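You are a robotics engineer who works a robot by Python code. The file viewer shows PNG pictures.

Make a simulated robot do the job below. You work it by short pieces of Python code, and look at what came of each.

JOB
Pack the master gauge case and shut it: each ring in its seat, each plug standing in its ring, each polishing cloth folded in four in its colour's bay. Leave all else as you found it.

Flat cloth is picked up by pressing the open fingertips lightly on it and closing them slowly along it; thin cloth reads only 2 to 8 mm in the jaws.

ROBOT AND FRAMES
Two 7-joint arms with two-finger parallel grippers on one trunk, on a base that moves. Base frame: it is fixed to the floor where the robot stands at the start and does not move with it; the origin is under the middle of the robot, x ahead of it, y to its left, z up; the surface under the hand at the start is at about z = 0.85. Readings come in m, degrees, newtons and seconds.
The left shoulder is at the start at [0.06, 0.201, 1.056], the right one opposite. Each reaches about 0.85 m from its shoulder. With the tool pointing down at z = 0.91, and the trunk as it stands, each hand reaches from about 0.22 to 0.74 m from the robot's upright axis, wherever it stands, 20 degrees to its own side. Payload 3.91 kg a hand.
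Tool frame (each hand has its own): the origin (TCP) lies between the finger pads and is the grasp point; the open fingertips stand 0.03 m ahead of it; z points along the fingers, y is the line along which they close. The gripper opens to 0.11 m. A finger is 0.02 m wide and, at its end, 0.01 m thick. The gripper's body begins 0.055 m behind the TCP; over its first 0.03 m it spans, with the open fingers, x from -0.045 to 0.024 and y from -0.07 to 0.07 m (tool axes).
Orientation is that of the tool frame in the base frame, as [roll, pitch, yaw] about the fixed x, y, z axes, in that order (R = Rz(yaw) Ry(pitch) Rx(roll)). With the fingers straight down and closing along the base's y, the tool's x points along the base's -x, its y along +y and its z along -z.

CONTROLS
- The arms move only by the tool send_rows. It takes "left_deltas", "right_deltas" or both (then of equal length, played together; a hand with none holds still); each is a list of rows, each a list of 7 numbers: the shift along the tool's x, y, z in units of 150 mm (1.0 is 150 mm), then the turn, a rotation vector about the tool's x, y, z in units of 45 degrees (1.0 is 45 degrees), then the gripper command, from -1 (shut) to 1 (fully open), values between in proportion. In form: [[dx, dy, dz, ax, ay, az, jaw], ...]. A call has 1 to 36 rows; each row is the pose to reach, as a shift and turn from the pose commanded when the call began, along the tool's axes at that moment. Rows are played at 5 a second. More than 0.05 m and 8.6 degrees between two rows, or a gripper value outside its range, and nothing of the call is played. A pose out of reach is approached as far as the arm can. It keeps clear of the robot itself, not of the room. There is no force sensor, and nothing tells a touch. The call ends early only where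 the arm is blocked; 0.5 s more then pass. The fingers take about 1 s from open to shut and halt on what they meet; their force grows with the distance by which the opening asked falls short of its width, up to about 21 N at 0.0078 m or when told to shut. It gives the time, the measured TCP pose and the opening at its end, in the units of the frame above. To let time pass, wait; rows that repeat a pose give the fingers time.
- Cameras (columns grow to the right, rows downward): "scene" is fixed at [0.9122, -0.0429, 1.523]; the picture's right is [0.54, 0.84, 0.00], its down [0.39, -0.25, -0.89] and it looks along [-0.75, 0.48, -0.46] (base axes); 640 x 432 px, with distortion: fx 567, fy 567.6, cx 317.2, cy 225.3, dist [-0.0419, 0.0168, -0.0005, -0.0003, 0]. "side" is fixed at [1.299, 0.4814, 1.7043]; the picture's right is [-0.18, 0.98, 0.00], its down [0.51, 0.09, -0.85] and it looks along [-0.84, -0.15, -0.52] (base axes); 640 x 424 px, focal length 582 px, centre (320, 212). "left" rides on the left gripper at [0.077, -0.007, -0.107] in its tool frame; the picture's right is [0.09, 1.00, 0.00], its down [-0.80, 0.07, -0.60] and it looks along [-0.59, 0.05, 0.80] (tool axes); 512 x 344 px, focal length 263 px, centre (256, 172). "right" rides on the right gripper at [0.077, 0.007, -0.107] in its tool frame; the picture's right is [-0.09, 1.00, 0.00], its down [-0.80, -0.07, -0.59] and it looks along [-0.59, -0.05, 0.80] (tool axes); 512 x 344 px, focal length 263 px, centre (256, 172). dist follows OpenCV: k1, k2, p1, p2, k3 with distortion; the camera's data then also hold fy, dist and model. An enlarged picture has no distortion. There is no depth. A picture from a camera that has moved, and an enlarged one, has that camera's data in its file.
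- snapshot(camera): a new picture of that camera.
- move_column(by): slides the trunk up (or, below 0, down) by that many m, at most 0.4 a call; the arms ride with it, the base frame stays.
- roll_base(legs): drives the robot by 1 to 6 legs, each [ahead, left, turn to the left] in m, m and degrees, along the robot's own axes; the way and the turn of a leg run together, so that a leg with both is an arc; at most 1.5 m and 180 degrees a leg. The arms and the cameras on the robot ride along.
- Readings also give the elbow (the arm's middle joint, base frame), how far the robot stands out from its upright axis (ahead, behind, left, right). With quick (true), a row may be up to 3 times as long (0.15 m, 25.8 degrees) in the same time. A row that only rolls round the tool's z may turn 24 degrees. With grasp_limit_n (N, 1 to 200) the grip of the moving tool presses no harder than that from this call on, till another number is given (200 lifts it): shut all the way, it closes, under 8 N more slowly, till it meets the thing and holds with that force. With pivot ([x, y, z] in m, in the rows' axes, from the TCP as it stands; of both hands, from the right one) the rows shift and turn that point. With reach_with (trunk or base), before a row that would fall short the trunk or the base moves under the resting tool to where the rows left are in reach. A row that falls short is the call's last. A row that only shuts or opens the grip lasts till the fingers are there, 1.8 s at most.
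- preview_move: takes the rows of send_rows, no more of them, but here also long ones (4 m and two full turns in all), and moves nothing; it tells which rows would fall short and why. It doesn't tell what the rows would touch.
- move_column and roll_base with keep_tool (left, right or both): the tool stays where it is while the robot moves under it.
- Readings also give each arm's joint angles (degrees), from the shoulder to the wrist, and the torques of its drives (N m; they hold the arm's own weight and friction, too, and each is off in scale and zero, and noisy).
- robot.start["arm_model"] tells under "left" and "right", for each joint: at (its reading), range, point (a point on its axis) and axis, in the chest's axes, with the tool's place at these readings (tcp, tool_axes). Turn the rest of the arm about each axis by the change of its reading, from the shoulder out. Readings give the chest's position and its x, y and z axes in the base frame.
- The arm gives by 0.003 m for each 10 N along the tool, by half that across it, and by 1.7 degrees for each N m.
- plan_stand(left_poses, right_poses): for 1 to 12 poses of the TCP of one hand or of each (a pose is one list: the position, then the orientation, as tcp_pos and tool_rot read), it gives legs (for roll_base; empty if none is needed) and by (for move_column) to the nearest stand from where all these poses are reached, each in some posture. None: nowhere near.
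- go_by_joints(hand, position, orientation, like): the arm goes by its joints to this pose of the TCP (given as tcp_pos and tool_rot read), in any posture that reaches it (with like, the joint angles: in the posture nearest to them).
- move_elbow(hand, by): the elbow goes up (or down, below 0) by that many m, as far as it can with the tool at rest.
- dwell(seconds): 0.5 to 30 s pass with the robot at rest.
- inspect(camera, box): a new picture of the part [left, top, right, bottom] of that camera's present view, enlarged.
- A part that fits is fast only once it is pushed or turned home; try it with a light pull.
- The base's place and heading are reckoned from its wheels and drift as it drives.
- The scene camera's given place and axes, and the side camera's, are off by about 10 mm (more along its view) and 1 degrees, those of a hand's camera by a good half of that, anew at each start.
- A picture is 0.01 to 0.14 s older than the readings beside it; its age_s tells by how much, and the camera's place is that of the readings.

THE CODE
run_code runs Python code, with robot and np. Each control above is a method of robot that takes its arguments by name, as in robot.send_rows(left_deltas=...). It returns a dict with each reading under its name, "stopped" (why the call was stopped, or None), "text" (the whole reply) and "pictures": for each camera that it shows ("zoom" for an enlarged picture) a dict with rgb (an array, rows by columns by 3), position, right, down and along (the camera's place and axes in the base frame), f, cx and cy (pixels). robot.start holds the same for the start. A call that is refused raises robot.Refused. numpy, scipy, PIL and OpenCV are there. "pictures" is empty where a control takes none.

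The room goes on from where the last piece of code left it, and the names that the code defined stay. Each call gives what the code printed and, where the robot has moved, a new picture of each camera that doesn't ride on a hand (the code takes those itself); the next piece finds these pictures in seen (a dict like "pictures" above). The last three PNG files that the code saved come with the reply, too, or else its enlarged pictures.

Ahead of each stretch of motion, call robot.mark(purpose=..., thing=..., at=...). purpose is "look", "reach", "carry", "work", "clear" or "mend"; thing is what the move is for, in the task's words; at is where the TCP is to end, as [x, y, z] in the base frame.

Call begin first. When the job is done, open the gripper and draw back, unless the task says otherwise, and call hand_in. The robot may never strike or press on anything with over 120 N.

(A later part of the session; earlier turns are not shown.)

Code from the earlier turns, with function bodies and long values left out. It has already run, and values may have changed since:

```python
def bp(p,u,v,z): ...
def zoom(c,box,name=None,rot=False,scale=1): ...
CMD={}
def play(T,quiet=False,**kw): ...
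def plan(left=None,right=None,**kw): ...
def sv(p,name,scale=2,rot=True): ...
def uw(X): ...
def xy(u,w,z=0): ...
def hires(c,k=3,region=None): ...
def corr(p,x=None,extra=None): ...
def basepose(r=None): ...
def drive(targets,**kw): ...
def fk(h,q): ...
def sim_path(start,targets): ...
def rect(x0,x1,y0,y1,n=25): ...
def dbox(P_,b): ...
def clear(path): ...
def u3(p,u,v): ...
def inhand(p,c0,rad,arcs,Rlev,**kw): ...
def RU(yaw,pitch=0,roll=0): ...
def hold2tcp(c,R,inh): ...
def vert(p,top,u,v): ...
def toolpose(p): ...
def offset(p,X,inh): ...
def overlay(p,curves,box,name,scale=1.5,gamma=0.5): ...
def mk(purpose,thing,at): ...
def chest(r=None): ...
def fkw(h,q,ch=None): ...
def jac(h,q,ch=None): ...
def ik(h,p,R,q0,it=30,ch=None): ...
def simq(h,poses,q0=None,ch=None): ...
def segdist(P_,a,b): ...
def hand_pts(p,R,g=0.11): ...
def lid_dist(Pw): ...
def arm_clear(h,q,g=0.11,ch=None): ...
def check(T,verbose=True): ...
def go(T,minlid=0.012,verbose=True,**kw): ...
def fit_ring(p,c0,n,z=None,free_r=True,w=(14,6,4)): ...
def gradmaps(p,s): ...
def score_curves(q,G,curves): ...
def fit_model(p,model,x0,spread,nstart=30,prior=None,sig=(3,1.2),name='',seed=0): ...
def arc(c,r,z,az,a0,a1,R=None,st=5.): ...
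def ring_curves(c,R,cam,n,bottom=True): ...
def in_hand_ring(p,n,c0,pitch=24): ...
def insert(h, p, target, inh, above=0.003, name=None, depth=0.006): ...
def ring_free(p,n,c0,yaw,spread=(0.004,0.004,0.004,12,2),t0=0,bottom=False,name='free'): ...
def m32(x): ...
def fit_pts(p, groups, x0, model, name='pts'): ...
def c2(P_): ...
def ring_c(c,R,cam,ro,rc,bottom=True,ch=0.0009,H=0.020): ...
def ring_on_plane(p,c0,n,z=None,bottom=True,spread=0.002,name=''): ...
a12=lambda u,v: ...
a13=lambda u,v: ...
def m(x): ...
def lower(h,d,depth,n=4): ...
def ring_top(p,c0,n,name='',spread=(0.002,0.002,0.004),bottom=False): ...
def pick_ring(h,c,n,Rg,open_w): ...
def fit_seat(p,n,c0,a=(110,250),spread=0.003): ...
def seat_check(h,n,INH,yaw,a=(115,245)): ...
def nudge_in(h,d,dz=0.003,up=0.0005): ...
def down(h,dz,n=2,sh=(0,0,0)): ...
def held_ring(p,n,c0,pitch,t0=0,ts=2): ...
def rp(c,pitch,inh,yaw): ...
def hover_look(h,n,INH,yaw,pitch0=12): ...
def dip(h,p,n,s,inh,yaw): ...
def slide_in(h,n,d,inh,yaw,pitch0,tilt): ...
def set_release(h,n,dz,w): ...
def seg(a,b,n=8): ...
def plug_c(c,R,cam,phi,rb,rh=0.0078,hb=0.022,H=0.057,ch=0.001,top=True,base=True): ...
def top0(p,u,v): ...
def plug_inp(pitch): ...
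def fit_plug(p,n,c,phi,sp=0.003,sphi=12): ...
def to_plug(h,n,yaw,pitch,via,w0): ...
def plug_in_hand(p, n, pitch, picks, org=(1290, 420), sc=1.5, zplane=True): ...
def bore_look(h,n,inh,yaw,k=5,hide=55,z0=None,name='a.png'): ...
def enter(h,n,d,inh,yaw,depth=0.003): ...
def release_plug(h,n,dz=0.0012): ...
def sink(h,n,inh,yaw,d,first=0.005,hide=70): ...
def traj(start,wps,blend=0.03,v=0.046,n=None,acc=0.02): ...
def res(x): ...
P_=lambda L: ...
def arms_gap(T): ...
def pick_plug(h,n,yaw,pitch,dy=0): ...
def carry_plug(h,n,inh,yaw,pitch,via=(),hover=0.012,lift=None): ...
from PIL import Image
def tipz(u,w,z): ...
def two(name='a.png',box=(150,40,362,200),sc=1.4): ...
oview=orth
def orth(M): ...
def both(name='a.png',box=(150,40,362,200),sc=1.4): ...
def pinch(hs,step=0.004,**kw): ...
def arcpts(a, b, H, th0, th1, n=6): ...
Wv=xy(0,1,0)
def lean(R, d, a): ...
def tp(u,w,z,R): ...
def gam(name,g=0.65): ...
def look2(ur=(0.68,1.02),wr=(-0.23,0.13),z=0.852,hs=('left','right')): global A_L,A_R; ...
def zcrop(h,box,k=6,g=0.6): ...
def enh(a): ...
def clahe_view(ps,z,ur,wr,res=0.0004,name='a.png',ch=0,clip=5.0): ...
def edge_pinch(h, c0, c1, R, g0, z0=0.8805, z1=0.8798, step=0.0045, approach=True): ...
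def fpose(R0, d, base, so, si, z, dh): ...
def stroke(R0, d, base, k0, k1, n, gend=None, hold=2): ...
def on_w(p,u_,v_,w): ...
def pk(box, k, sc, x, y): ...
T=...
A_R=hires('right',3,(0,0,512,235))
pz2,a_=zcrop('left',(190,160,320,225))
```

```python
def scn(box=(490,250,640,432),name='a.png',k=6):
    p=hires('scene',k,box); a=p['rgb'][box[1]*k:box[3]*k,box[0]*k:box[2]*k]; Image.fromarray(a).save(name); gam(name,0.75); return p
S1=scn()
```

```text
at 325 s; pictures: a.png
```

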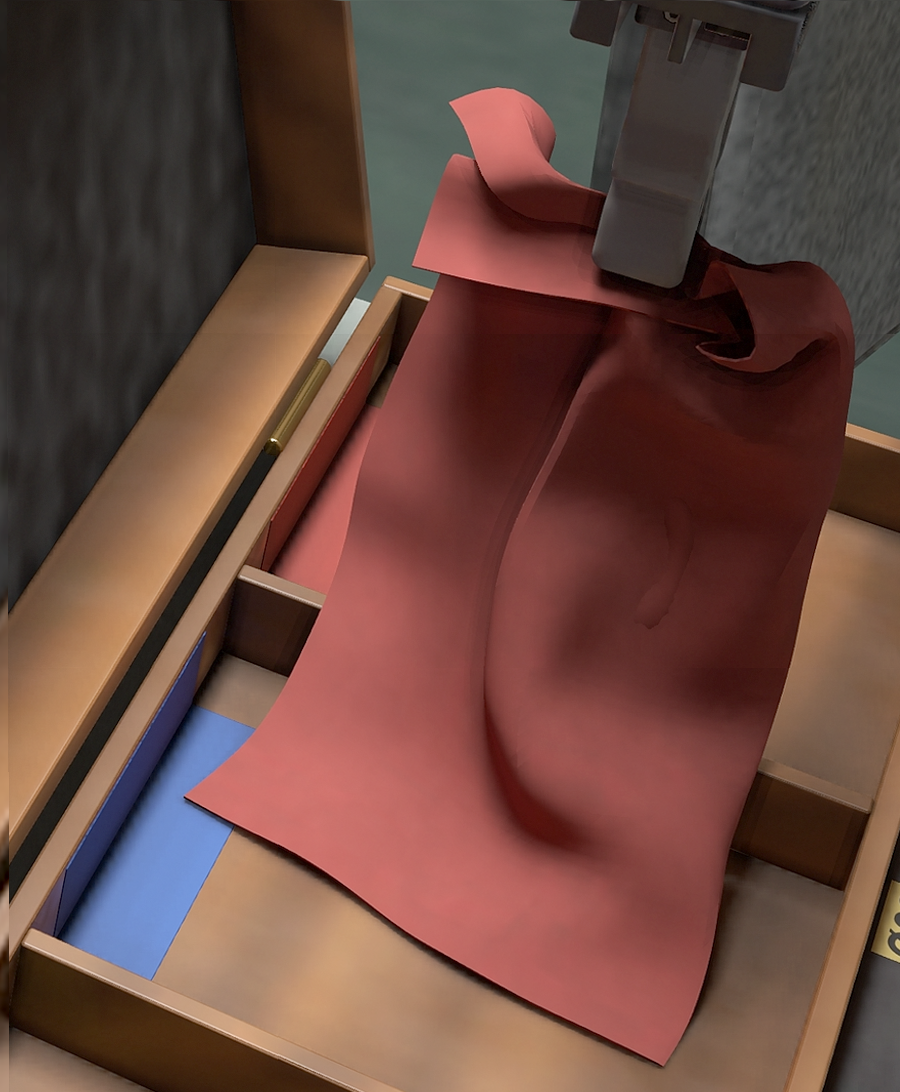

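```python
T=plan(right=[(xy(0.784,0.585,1.045),RU(180),0.0,0.35)])
r=go(T)
S1=scn((500,230,640,432))
A_R=hires('right',3,(0,0,512,235))
oview([A_R],0.860,(0.66,0.90),(0.38,0.70),res=0.0004,name='b.png')
```

```text
right end q [ 33.  43. -16.  33.  -4.  91. -45.] margins [ 96.  75. 130.  31. 156.  24. 127.] lid 0.113 elbow [1.   0.36 1.24] maxstep 5
8 rows: every row is in reach
t=327.2 stopped=None
 right pos [0.5077, 0.8364, 1.0447] rot [179.9, -0.1, 22.2] gap 0.0033 err_mm [-0.1  0.3 -0.3] 0.2deg q [33.5, 43.2, -15.5, 32.6, -3.8, 91.3, -45.6]
at 328 s; pictures: scene, side, a.png, b.png
```

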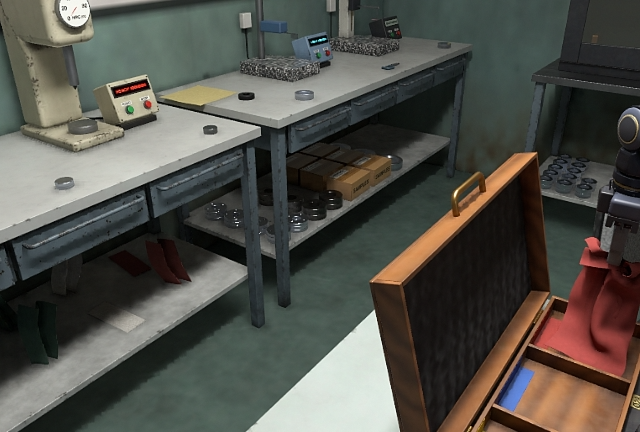

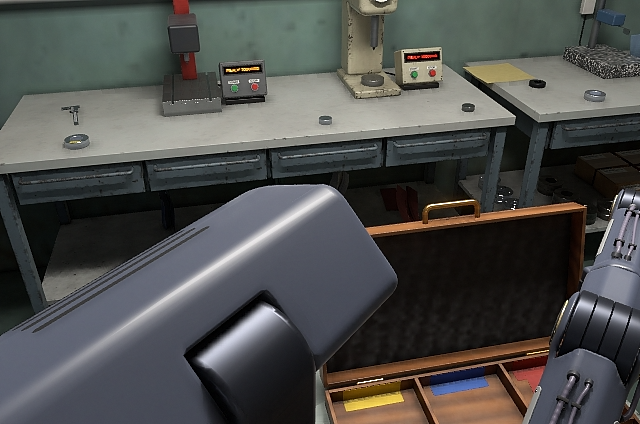

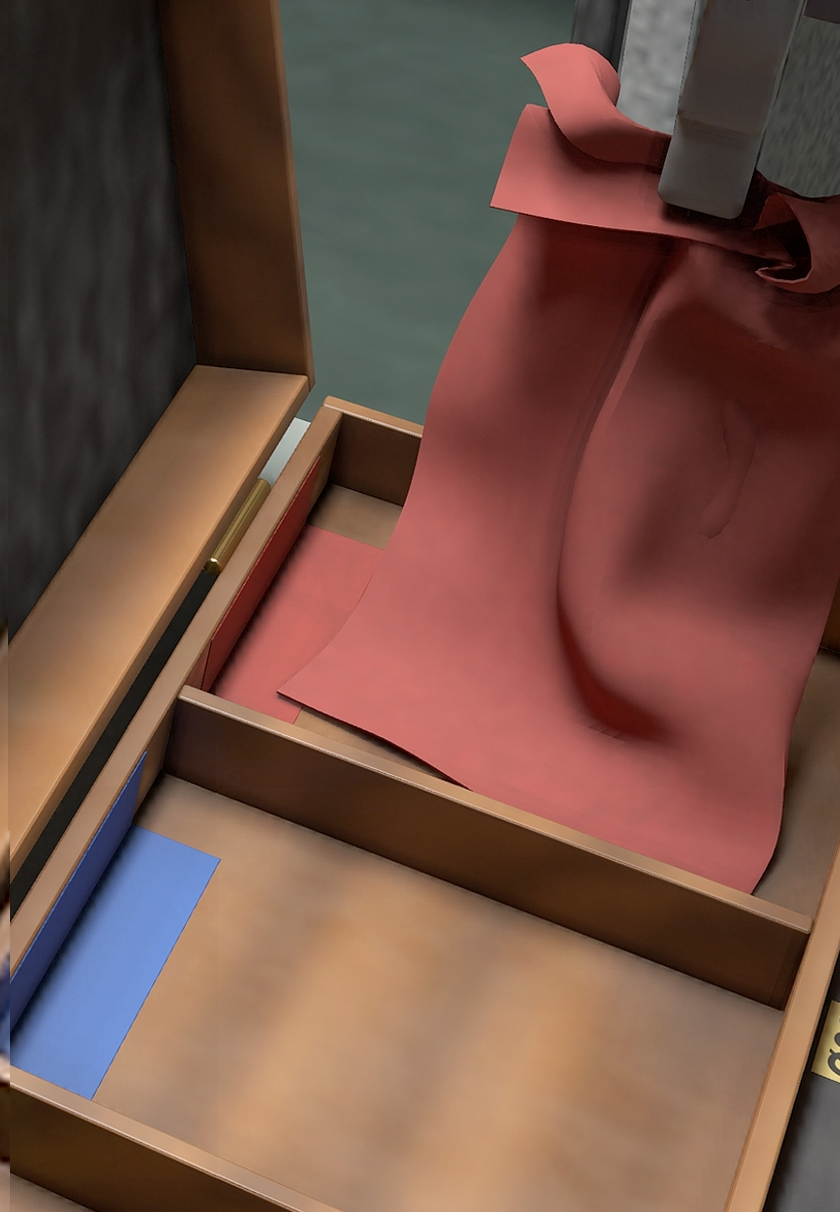

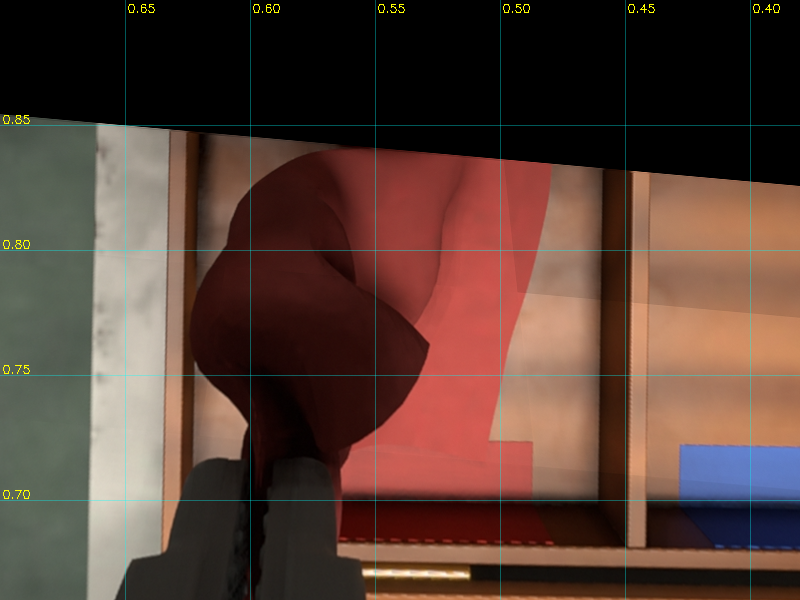

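```python
mk('work','red polishing cloth',xy(0.784,0.54,0.895))
T=plan(right=[(xy(0.784,0.597,1.005),RU(180),0.0,0.3),(xy(0.784,0.594,0.968),RU(180),0.0,0.3)],blend=0.01)
r=go(T)
S1=scn((500,255,640,400))
A_R=hires('right',3,(0,0,512,235)); sv(A_R,'c.png',0.8,rot=True); gam('c.png')
oview([A_R],0.860,(0.66,0.90),(0.38,0.70),res=0.0004,name='b.png')
```

```text
right end q [ 35.  46. -15.  40.  -3.  80. -46.] margins [ 94.  72. 131.  32. 160.  25. 126.] lid 0.099 elbow [1.   0.37 1.23] maxstep 2
7 rows: every row is in reach
t=329.5 stopped=None
 right pos [0.504, 0.846, 0.9694] rot [-180.0, -0.1, 22.1] gap 0.0033 err_mm [-0.4  1.6  1.4] 0.1deg q [35.7, 46.2, -15.0, 40.0, -3.3, 80.4, -46.2]
at 329 s; pictures: scene, side, a.png, c.png, b.png
```

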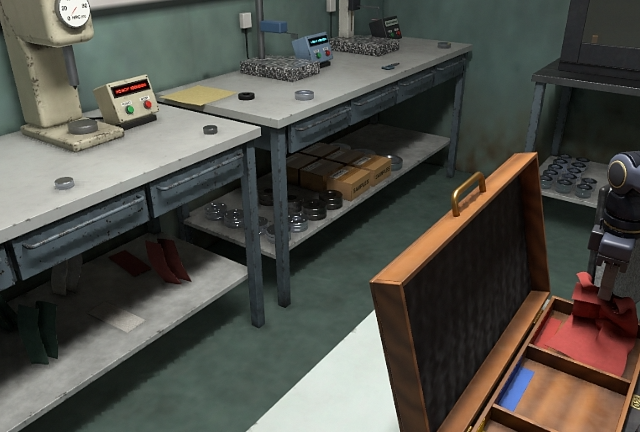

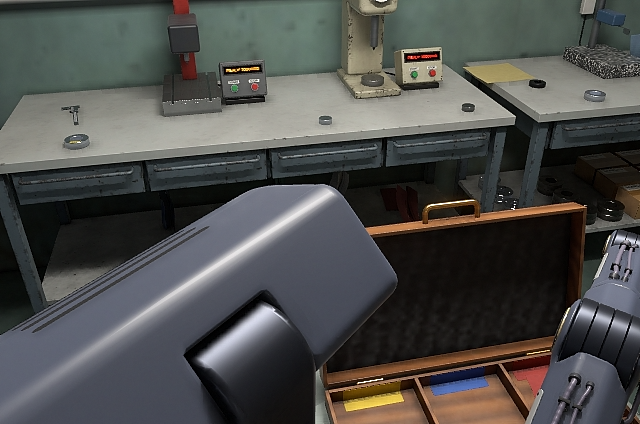

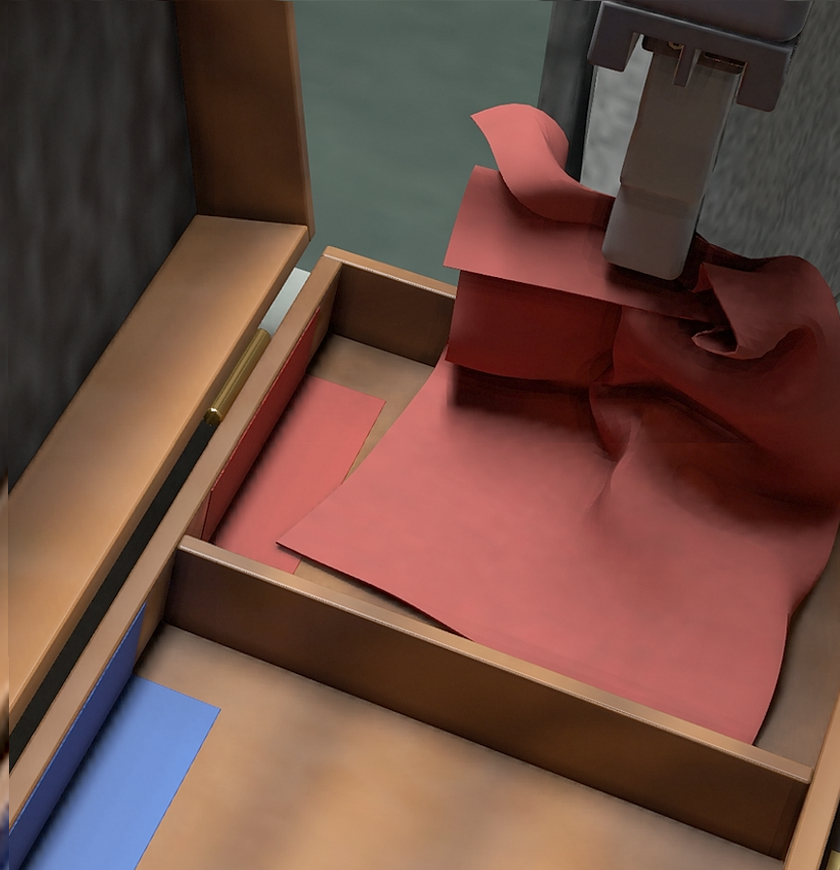

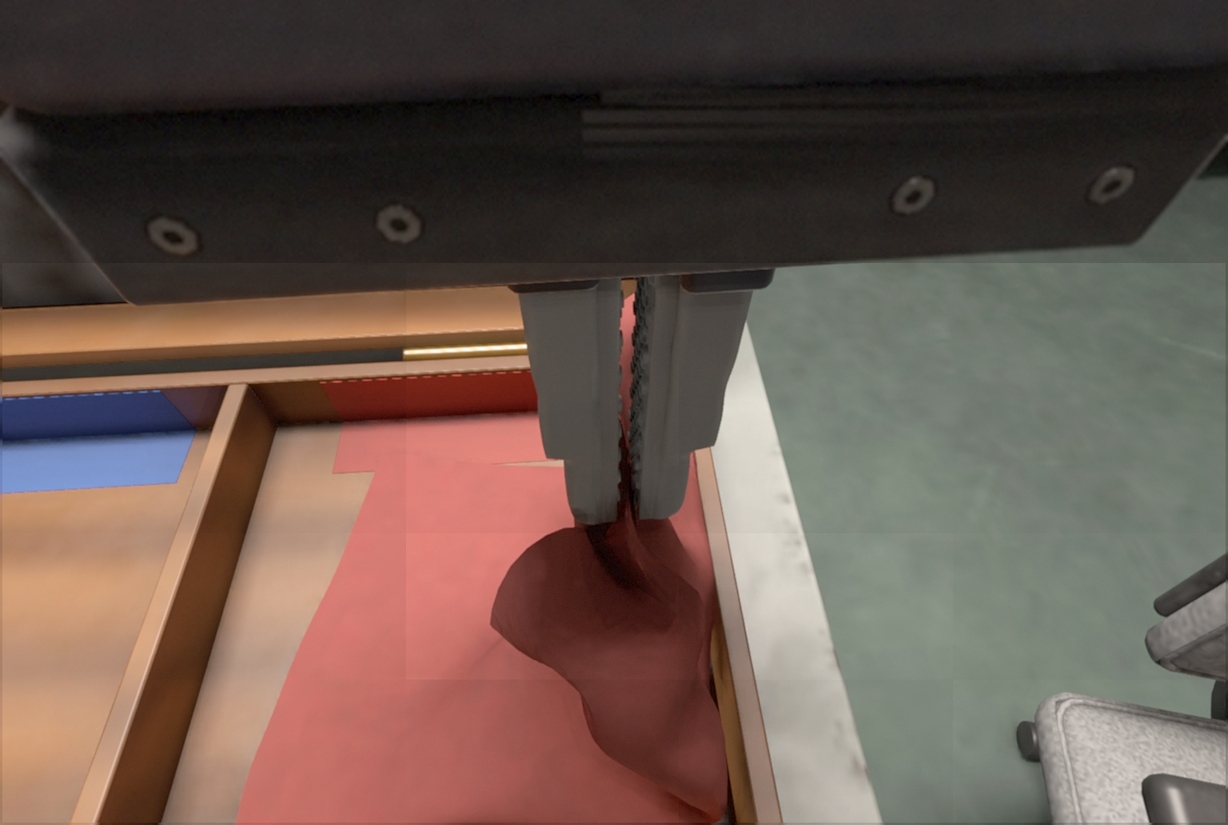

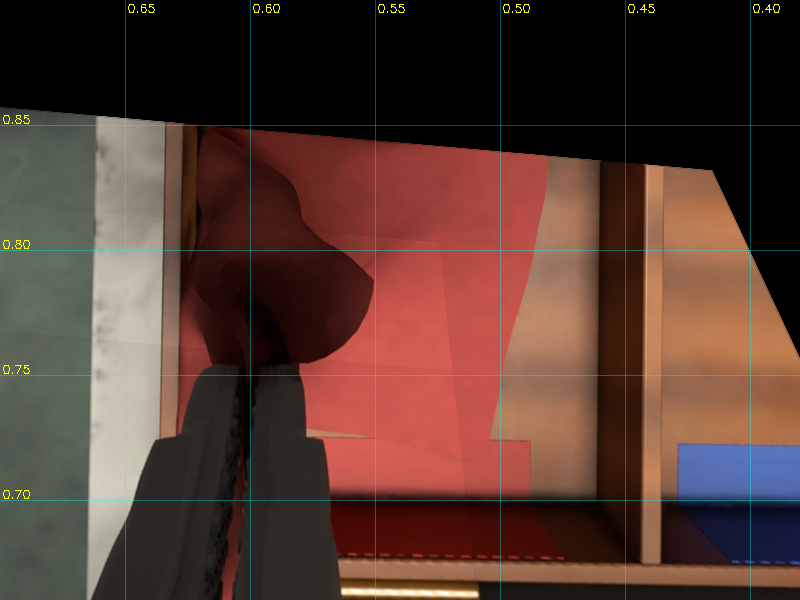

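```python
T=plan(right=[(xy(0.784,0.558,0.945),RU(180),0.0,0.25),(xy(0.784,0.541,0.899),RU(180),0.0,0.25)],blend=0.012)
r=go(T,verbose=False)
S1=scn((500,270,640,400))
A_R=hires('right',3,(0,0,512,235)); sv(A_R,'c.png',0.8,rot=True); gam('c.png')
clahe_view([A_R],0.862,(0.68,0.88),(0.43,0.65),res=0.0003,name='b.png',clip=3)
```

```text
t=331.8 stopped=None
 right pos [0.525, 0.7946, 0.9001] rot [-180.0, -0.1, 22.1] gap 0.0033 err_mm [ 0.8 -0.7  1.1] 0.1deg q [31.2, 43.8, -15.5, 60.2, -4.8, 63.7, -41.1]
at 332 s; pictures: scene, side, a.png, c.png, b.png
```

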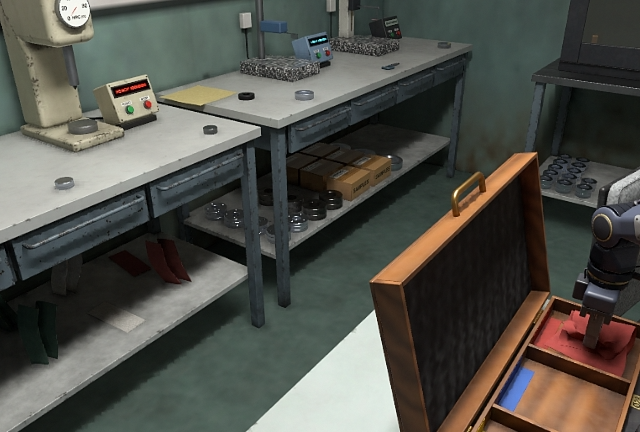

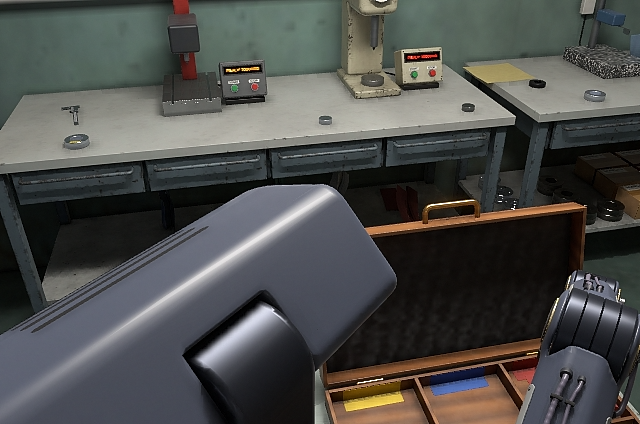

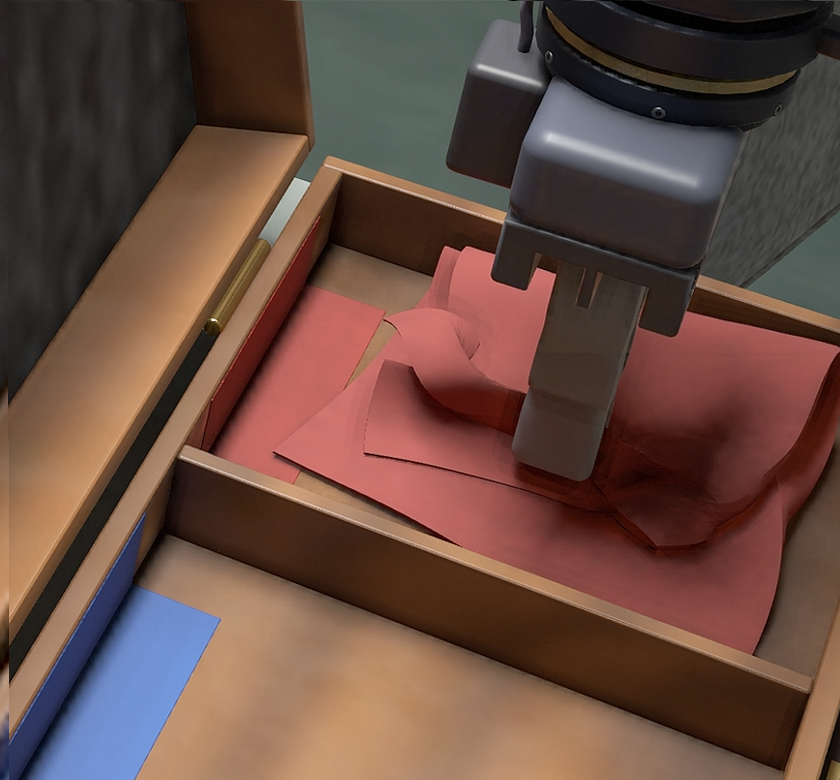

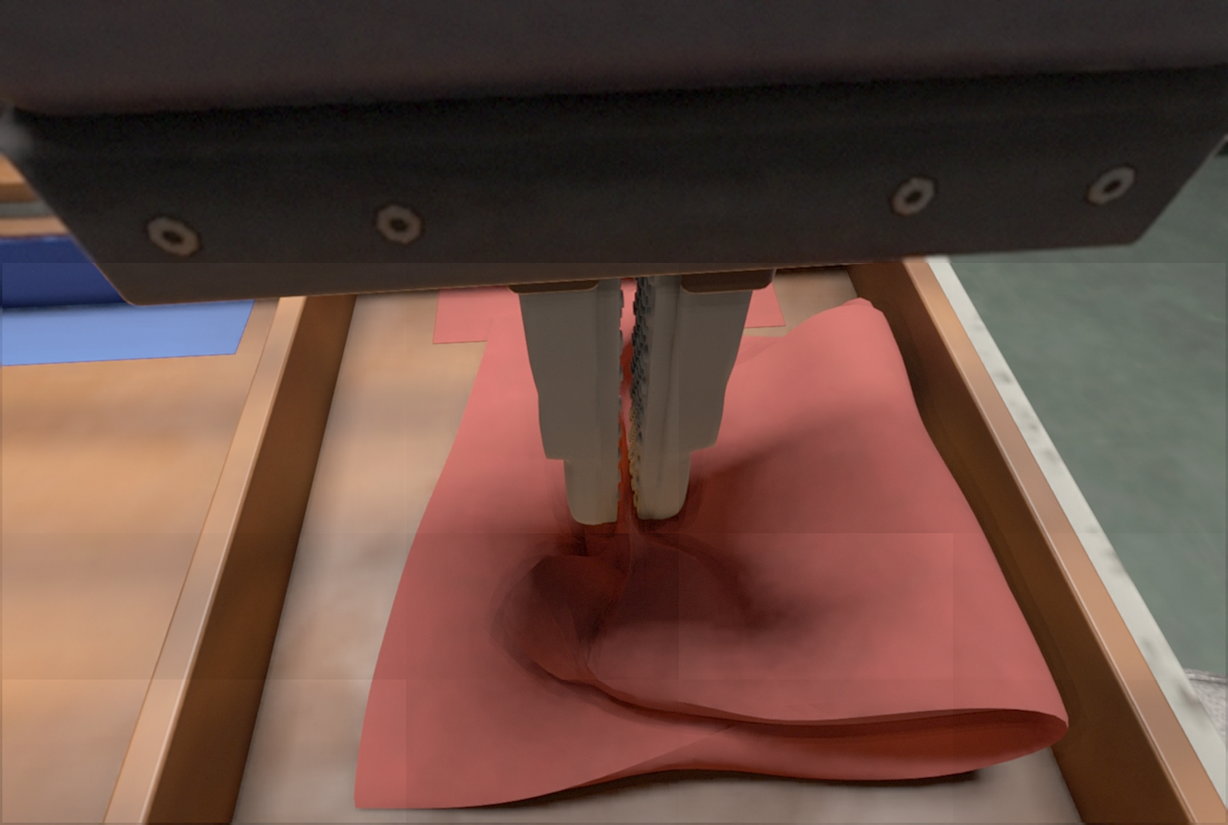

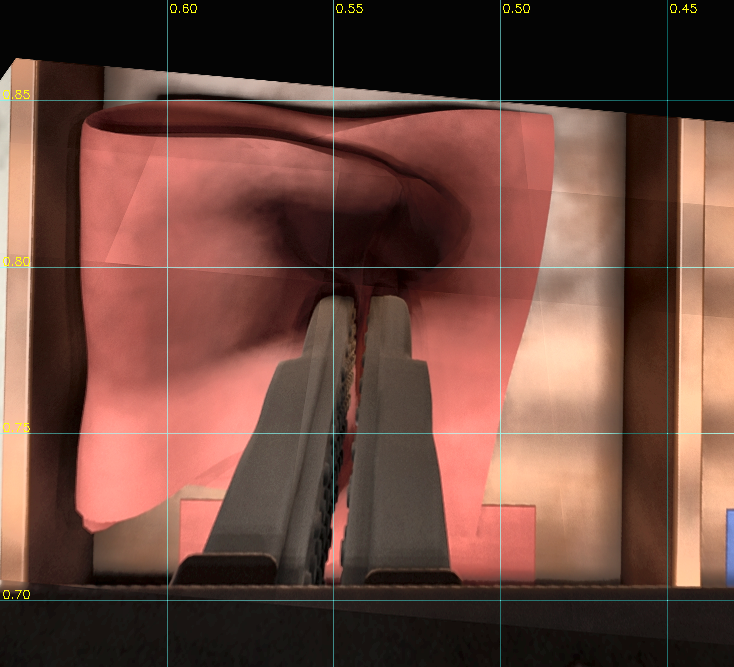

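```python
B0=xy(0.784,0,0); R0=RU(180)
mk('work','red polishing cloth',xy(0.784,0.518,0.889))
rows=[fpose(R0,Wv,B0,0.5395,0.5425,z,0.0006) for z in (0.893,0.8895,0.889)]
rows=[(p,R,0.0) for p,R,g in rows]
rows+=stroke(R0,Wv,B0,(0.5395,0.5425,0.889,0.0009),(0.497,0.5425,0.889,0.0010),8,hold=2)
r=play({'right':rows}); print(r['right_joint torques'])
S1=scn((500,270,640,400))
A_R=hires('right',3,(0,0,512,235)); sv(A_R,'c.png',0.8,rot=True); gam('c.png')
```

```text
t=334.5 stopped=None
 right pos [0.5329, 0.7755, 0.8907] rot [-178.7, 0.2, 22.0] gap 0.0448 err_mm [0.5 0.4 1.7] 0.3deg q [28.5, 42.4, -16.3, 66.1, -6.1, 58.8, -38.3]
[-5.16, -12.48, 1.06, -2.73, 0.19, -0.08, 0.03]
at 334 s; pictures: scene, side, a.png, c.png
```

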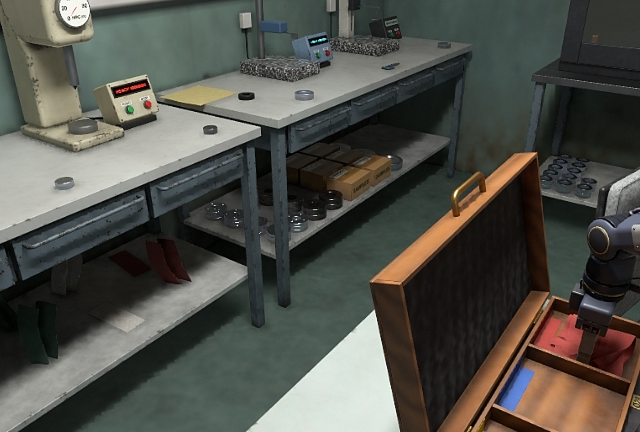

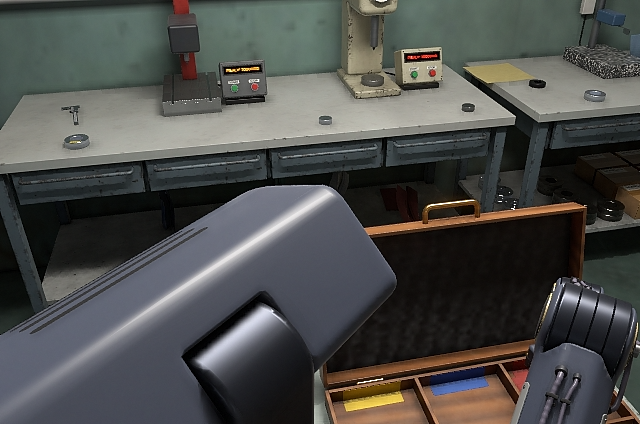

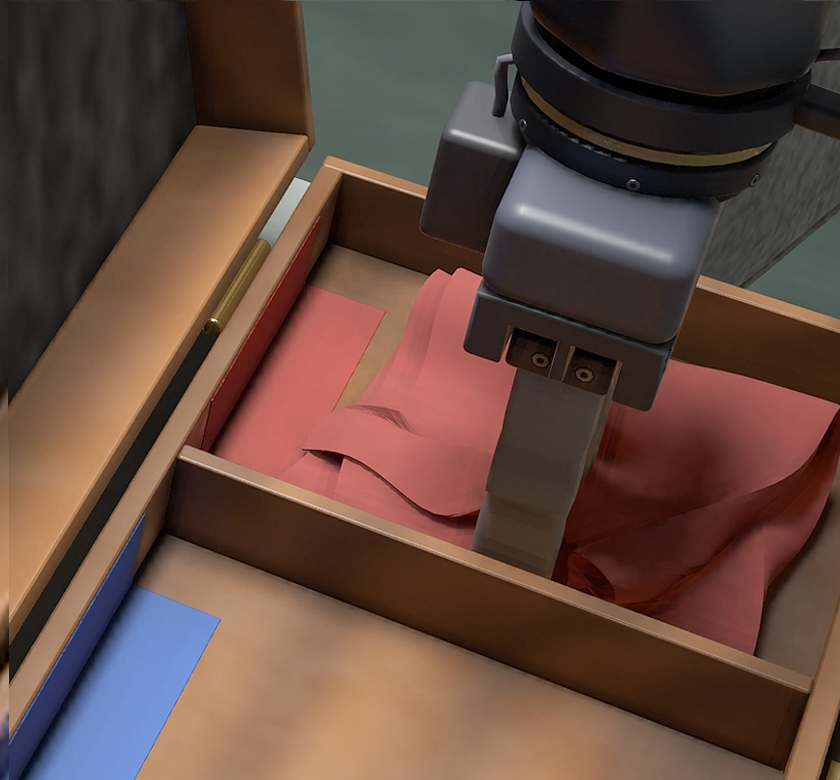

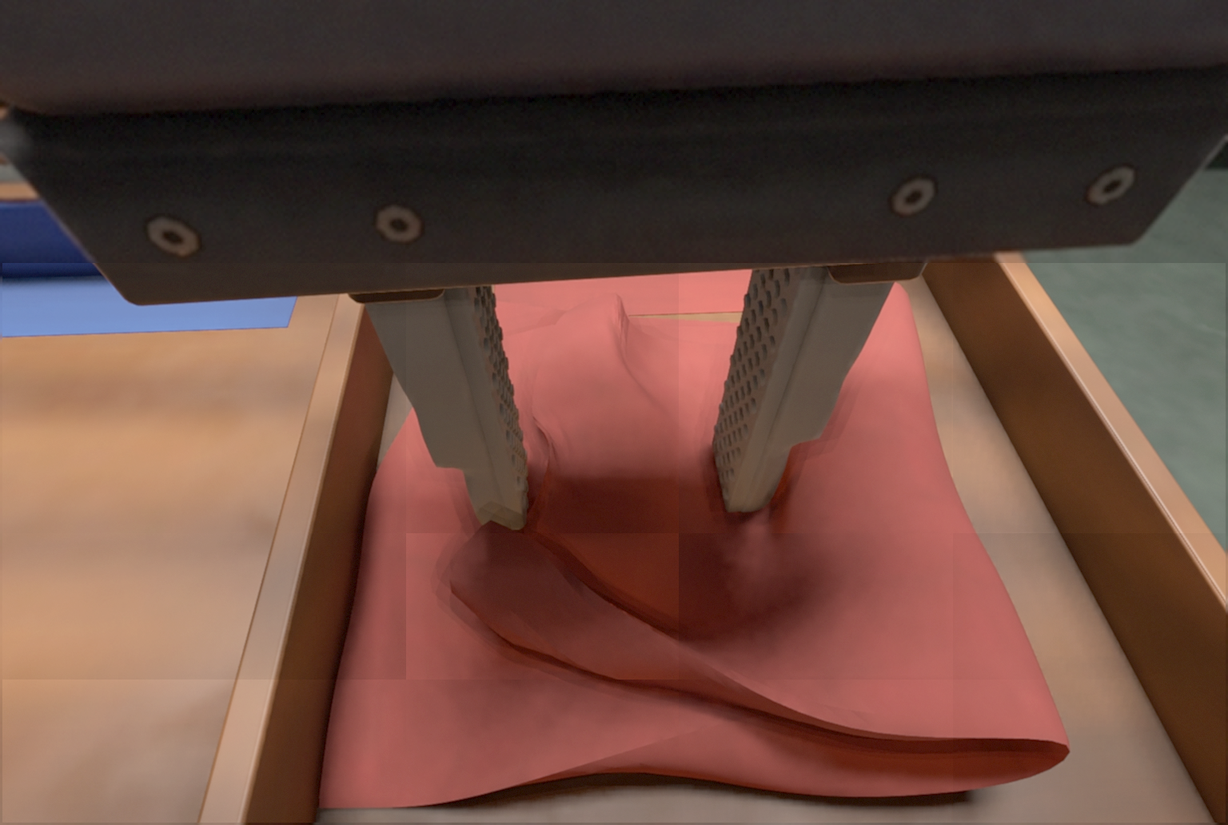

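```python
p0,R0_,g0=CMD['right']
mk('clear','red polishing cloth',xy(0.80,0.50,0.99))
r=go(plan(right=[(p0+[0,0,0.04],R0_,g0,0.5),(xy(0.80,0.53,0.985),RU(180),0.09,0.8)],blend=0.02),verbose=False)
S1=scn((500,270,640,400))
A_R=hires('right',4,(60,0,460,200)); 
clahe_view([A_R],0.863,(0.68,0.88),(0.43,0.65),res=0.00022,name='b.png',clip=3)
```

```text
t=336.1 stopped=None
 right pos [0.5443, 0.7899, 0.9859] rot [-179.9, -0.3, 22.1] gap 0.0905 err_mm [ 1.1 -1.2  0.9] 0.3deg q [27.6, 34.4, -16.3, 61.6, -6.4, 72.1, -40.3]
at 336 s; pictures: scene, side, a.png, b.png
```

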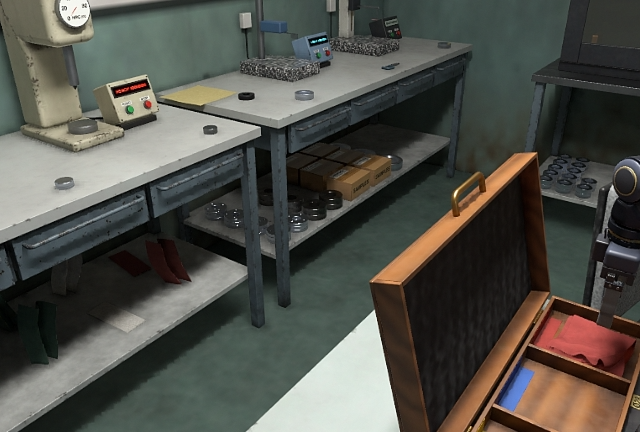

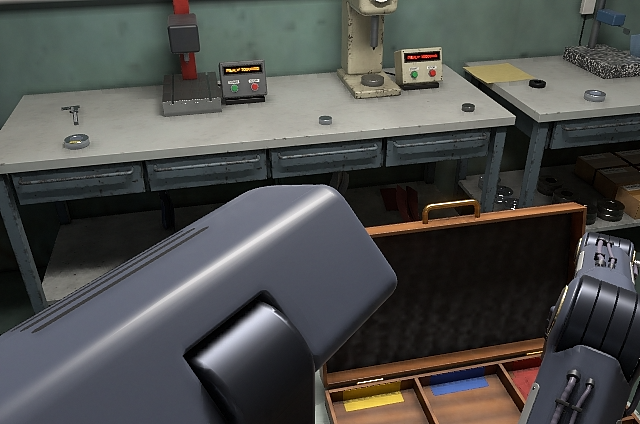

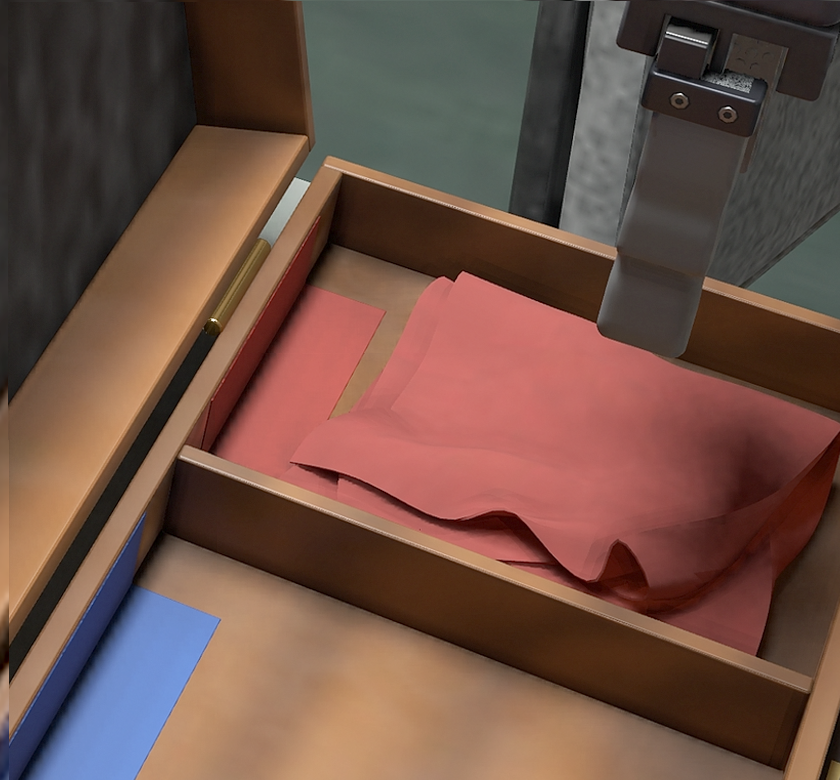

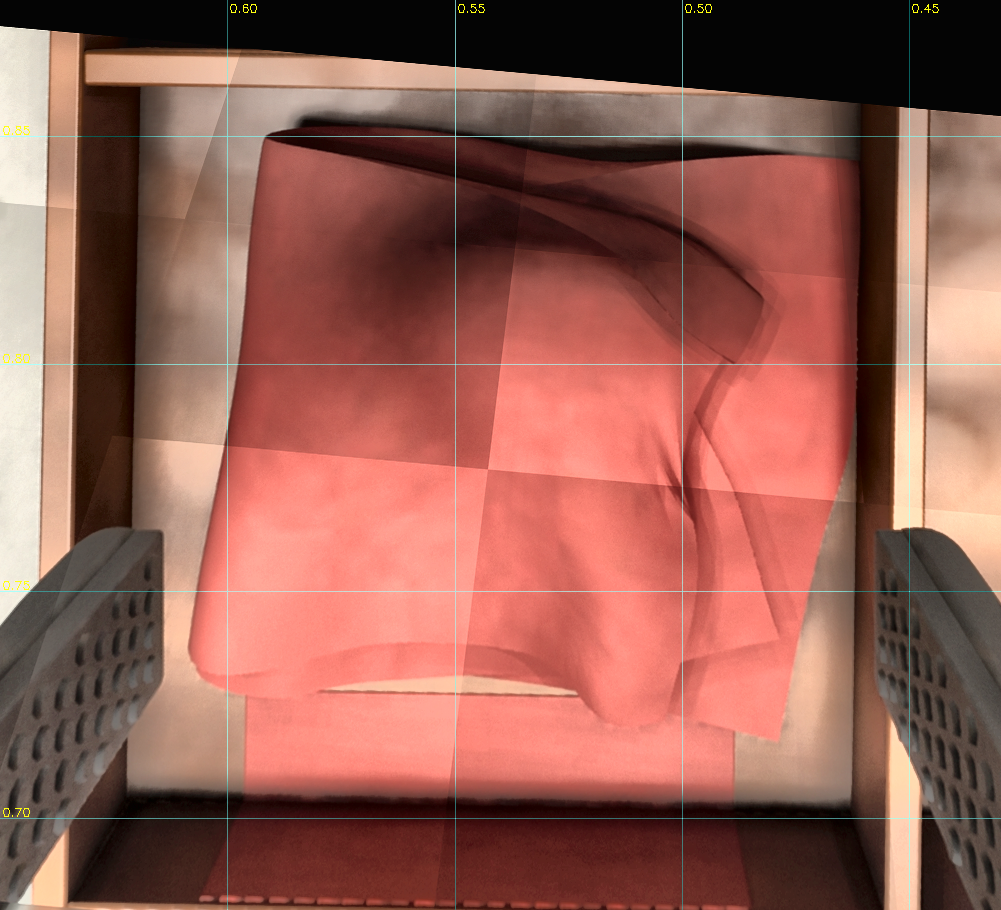

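```python
mk('work','red polishing cloth',xy(0.815,0.491,0.8925))
T=plan(right=[(xy(0.781,0.502,0.915),RU(180),0.0,0.7),(xy(0.781,0.502,0.8925),RU(180),0.0,0.25),(xy(0.817,0.490,0.8925),RU(180),0.0,0.22),(xy(0.817,0.492,0.925),RU(180),0.0,0.5),(xy(0.80,0.47,0.985),RU(180),0.0,0.8)],blend=0.005)
r=go(T,verbose=False)
S1=scn((500,270,640,400))
A_R=hires('right',4,(20,0,400,200)); 
clahe_view([A_R],0.863,(0.68,0.88),(0.43,0.65),res=0.00022,name='b.png',clip=3)
```

```text
t=339.3 stopped=None
 right pos [0.5661, 0.7342, 0.9862] rot [-179.7, -0.1, 22.1] gap 0.0017 err_mm [ 0.4 -1.3  1.2] 0.3deg q [20.4, 29.0, -16.7, 74.0, -9.4, 66.8, -32.9]
at 340 s; pictures: scene, side, a.png, b.png
```

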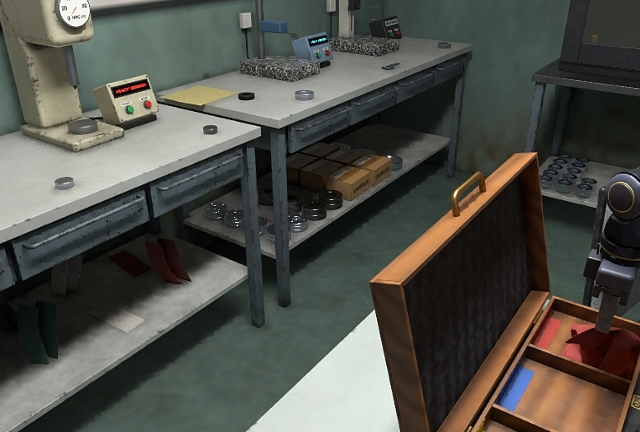

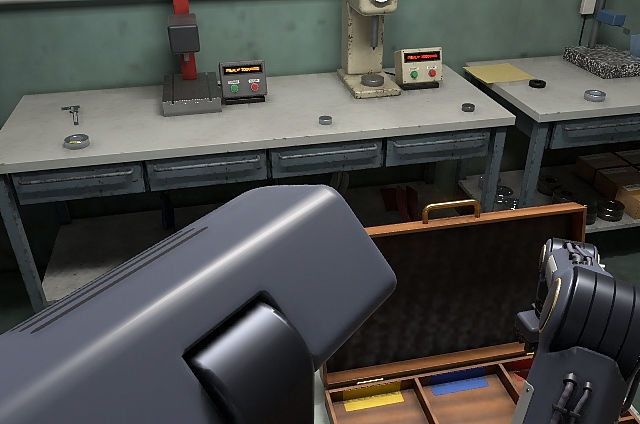

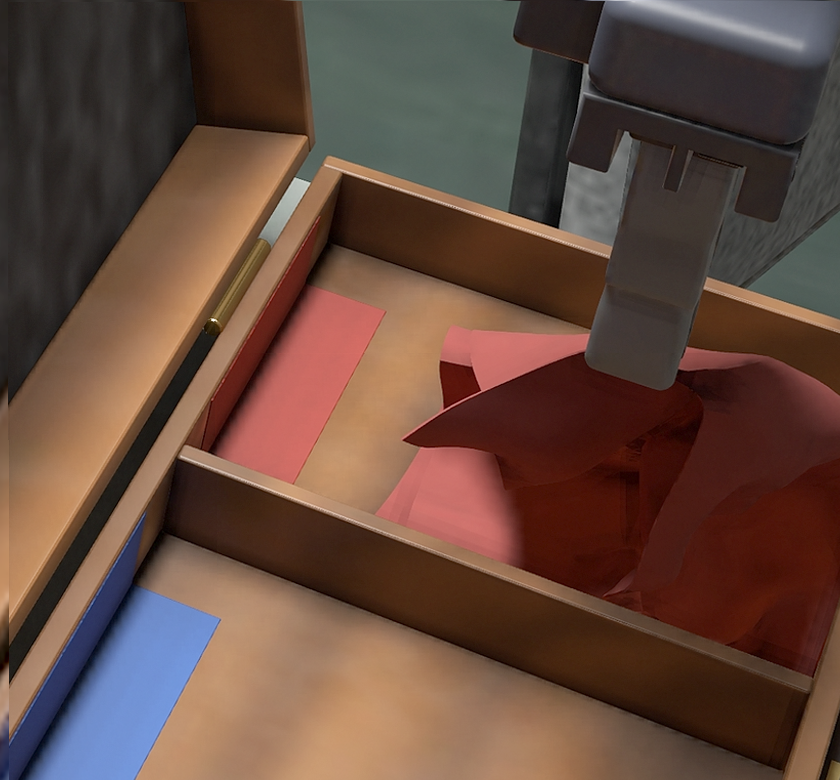

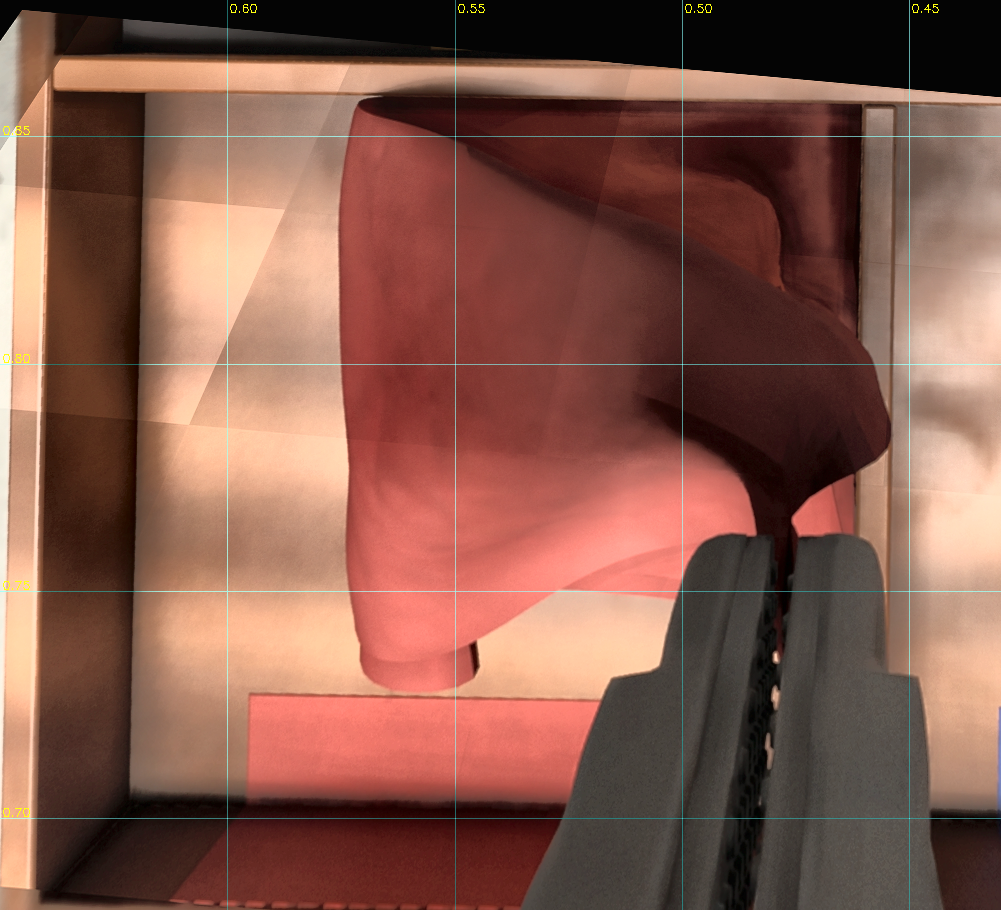

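```python
A_R=hires('right',4,(0,0,420,235)); Image.fromarray(A_R['rgb'][0:940,0:1680][::-1,::-1]).save('b.png'); gam('b.png',0.55)
S1=scn((545,300,640,400),k=6); im=Image.open('a.png'); im.resize((im.width*2,im.height*2),Image.LANCZOS).save('a.png'); gam('a.png',0.65)
z=zoom('side',[480,330,580,424])
```

```text
at 340 s; pictures: b.png, a.png
```

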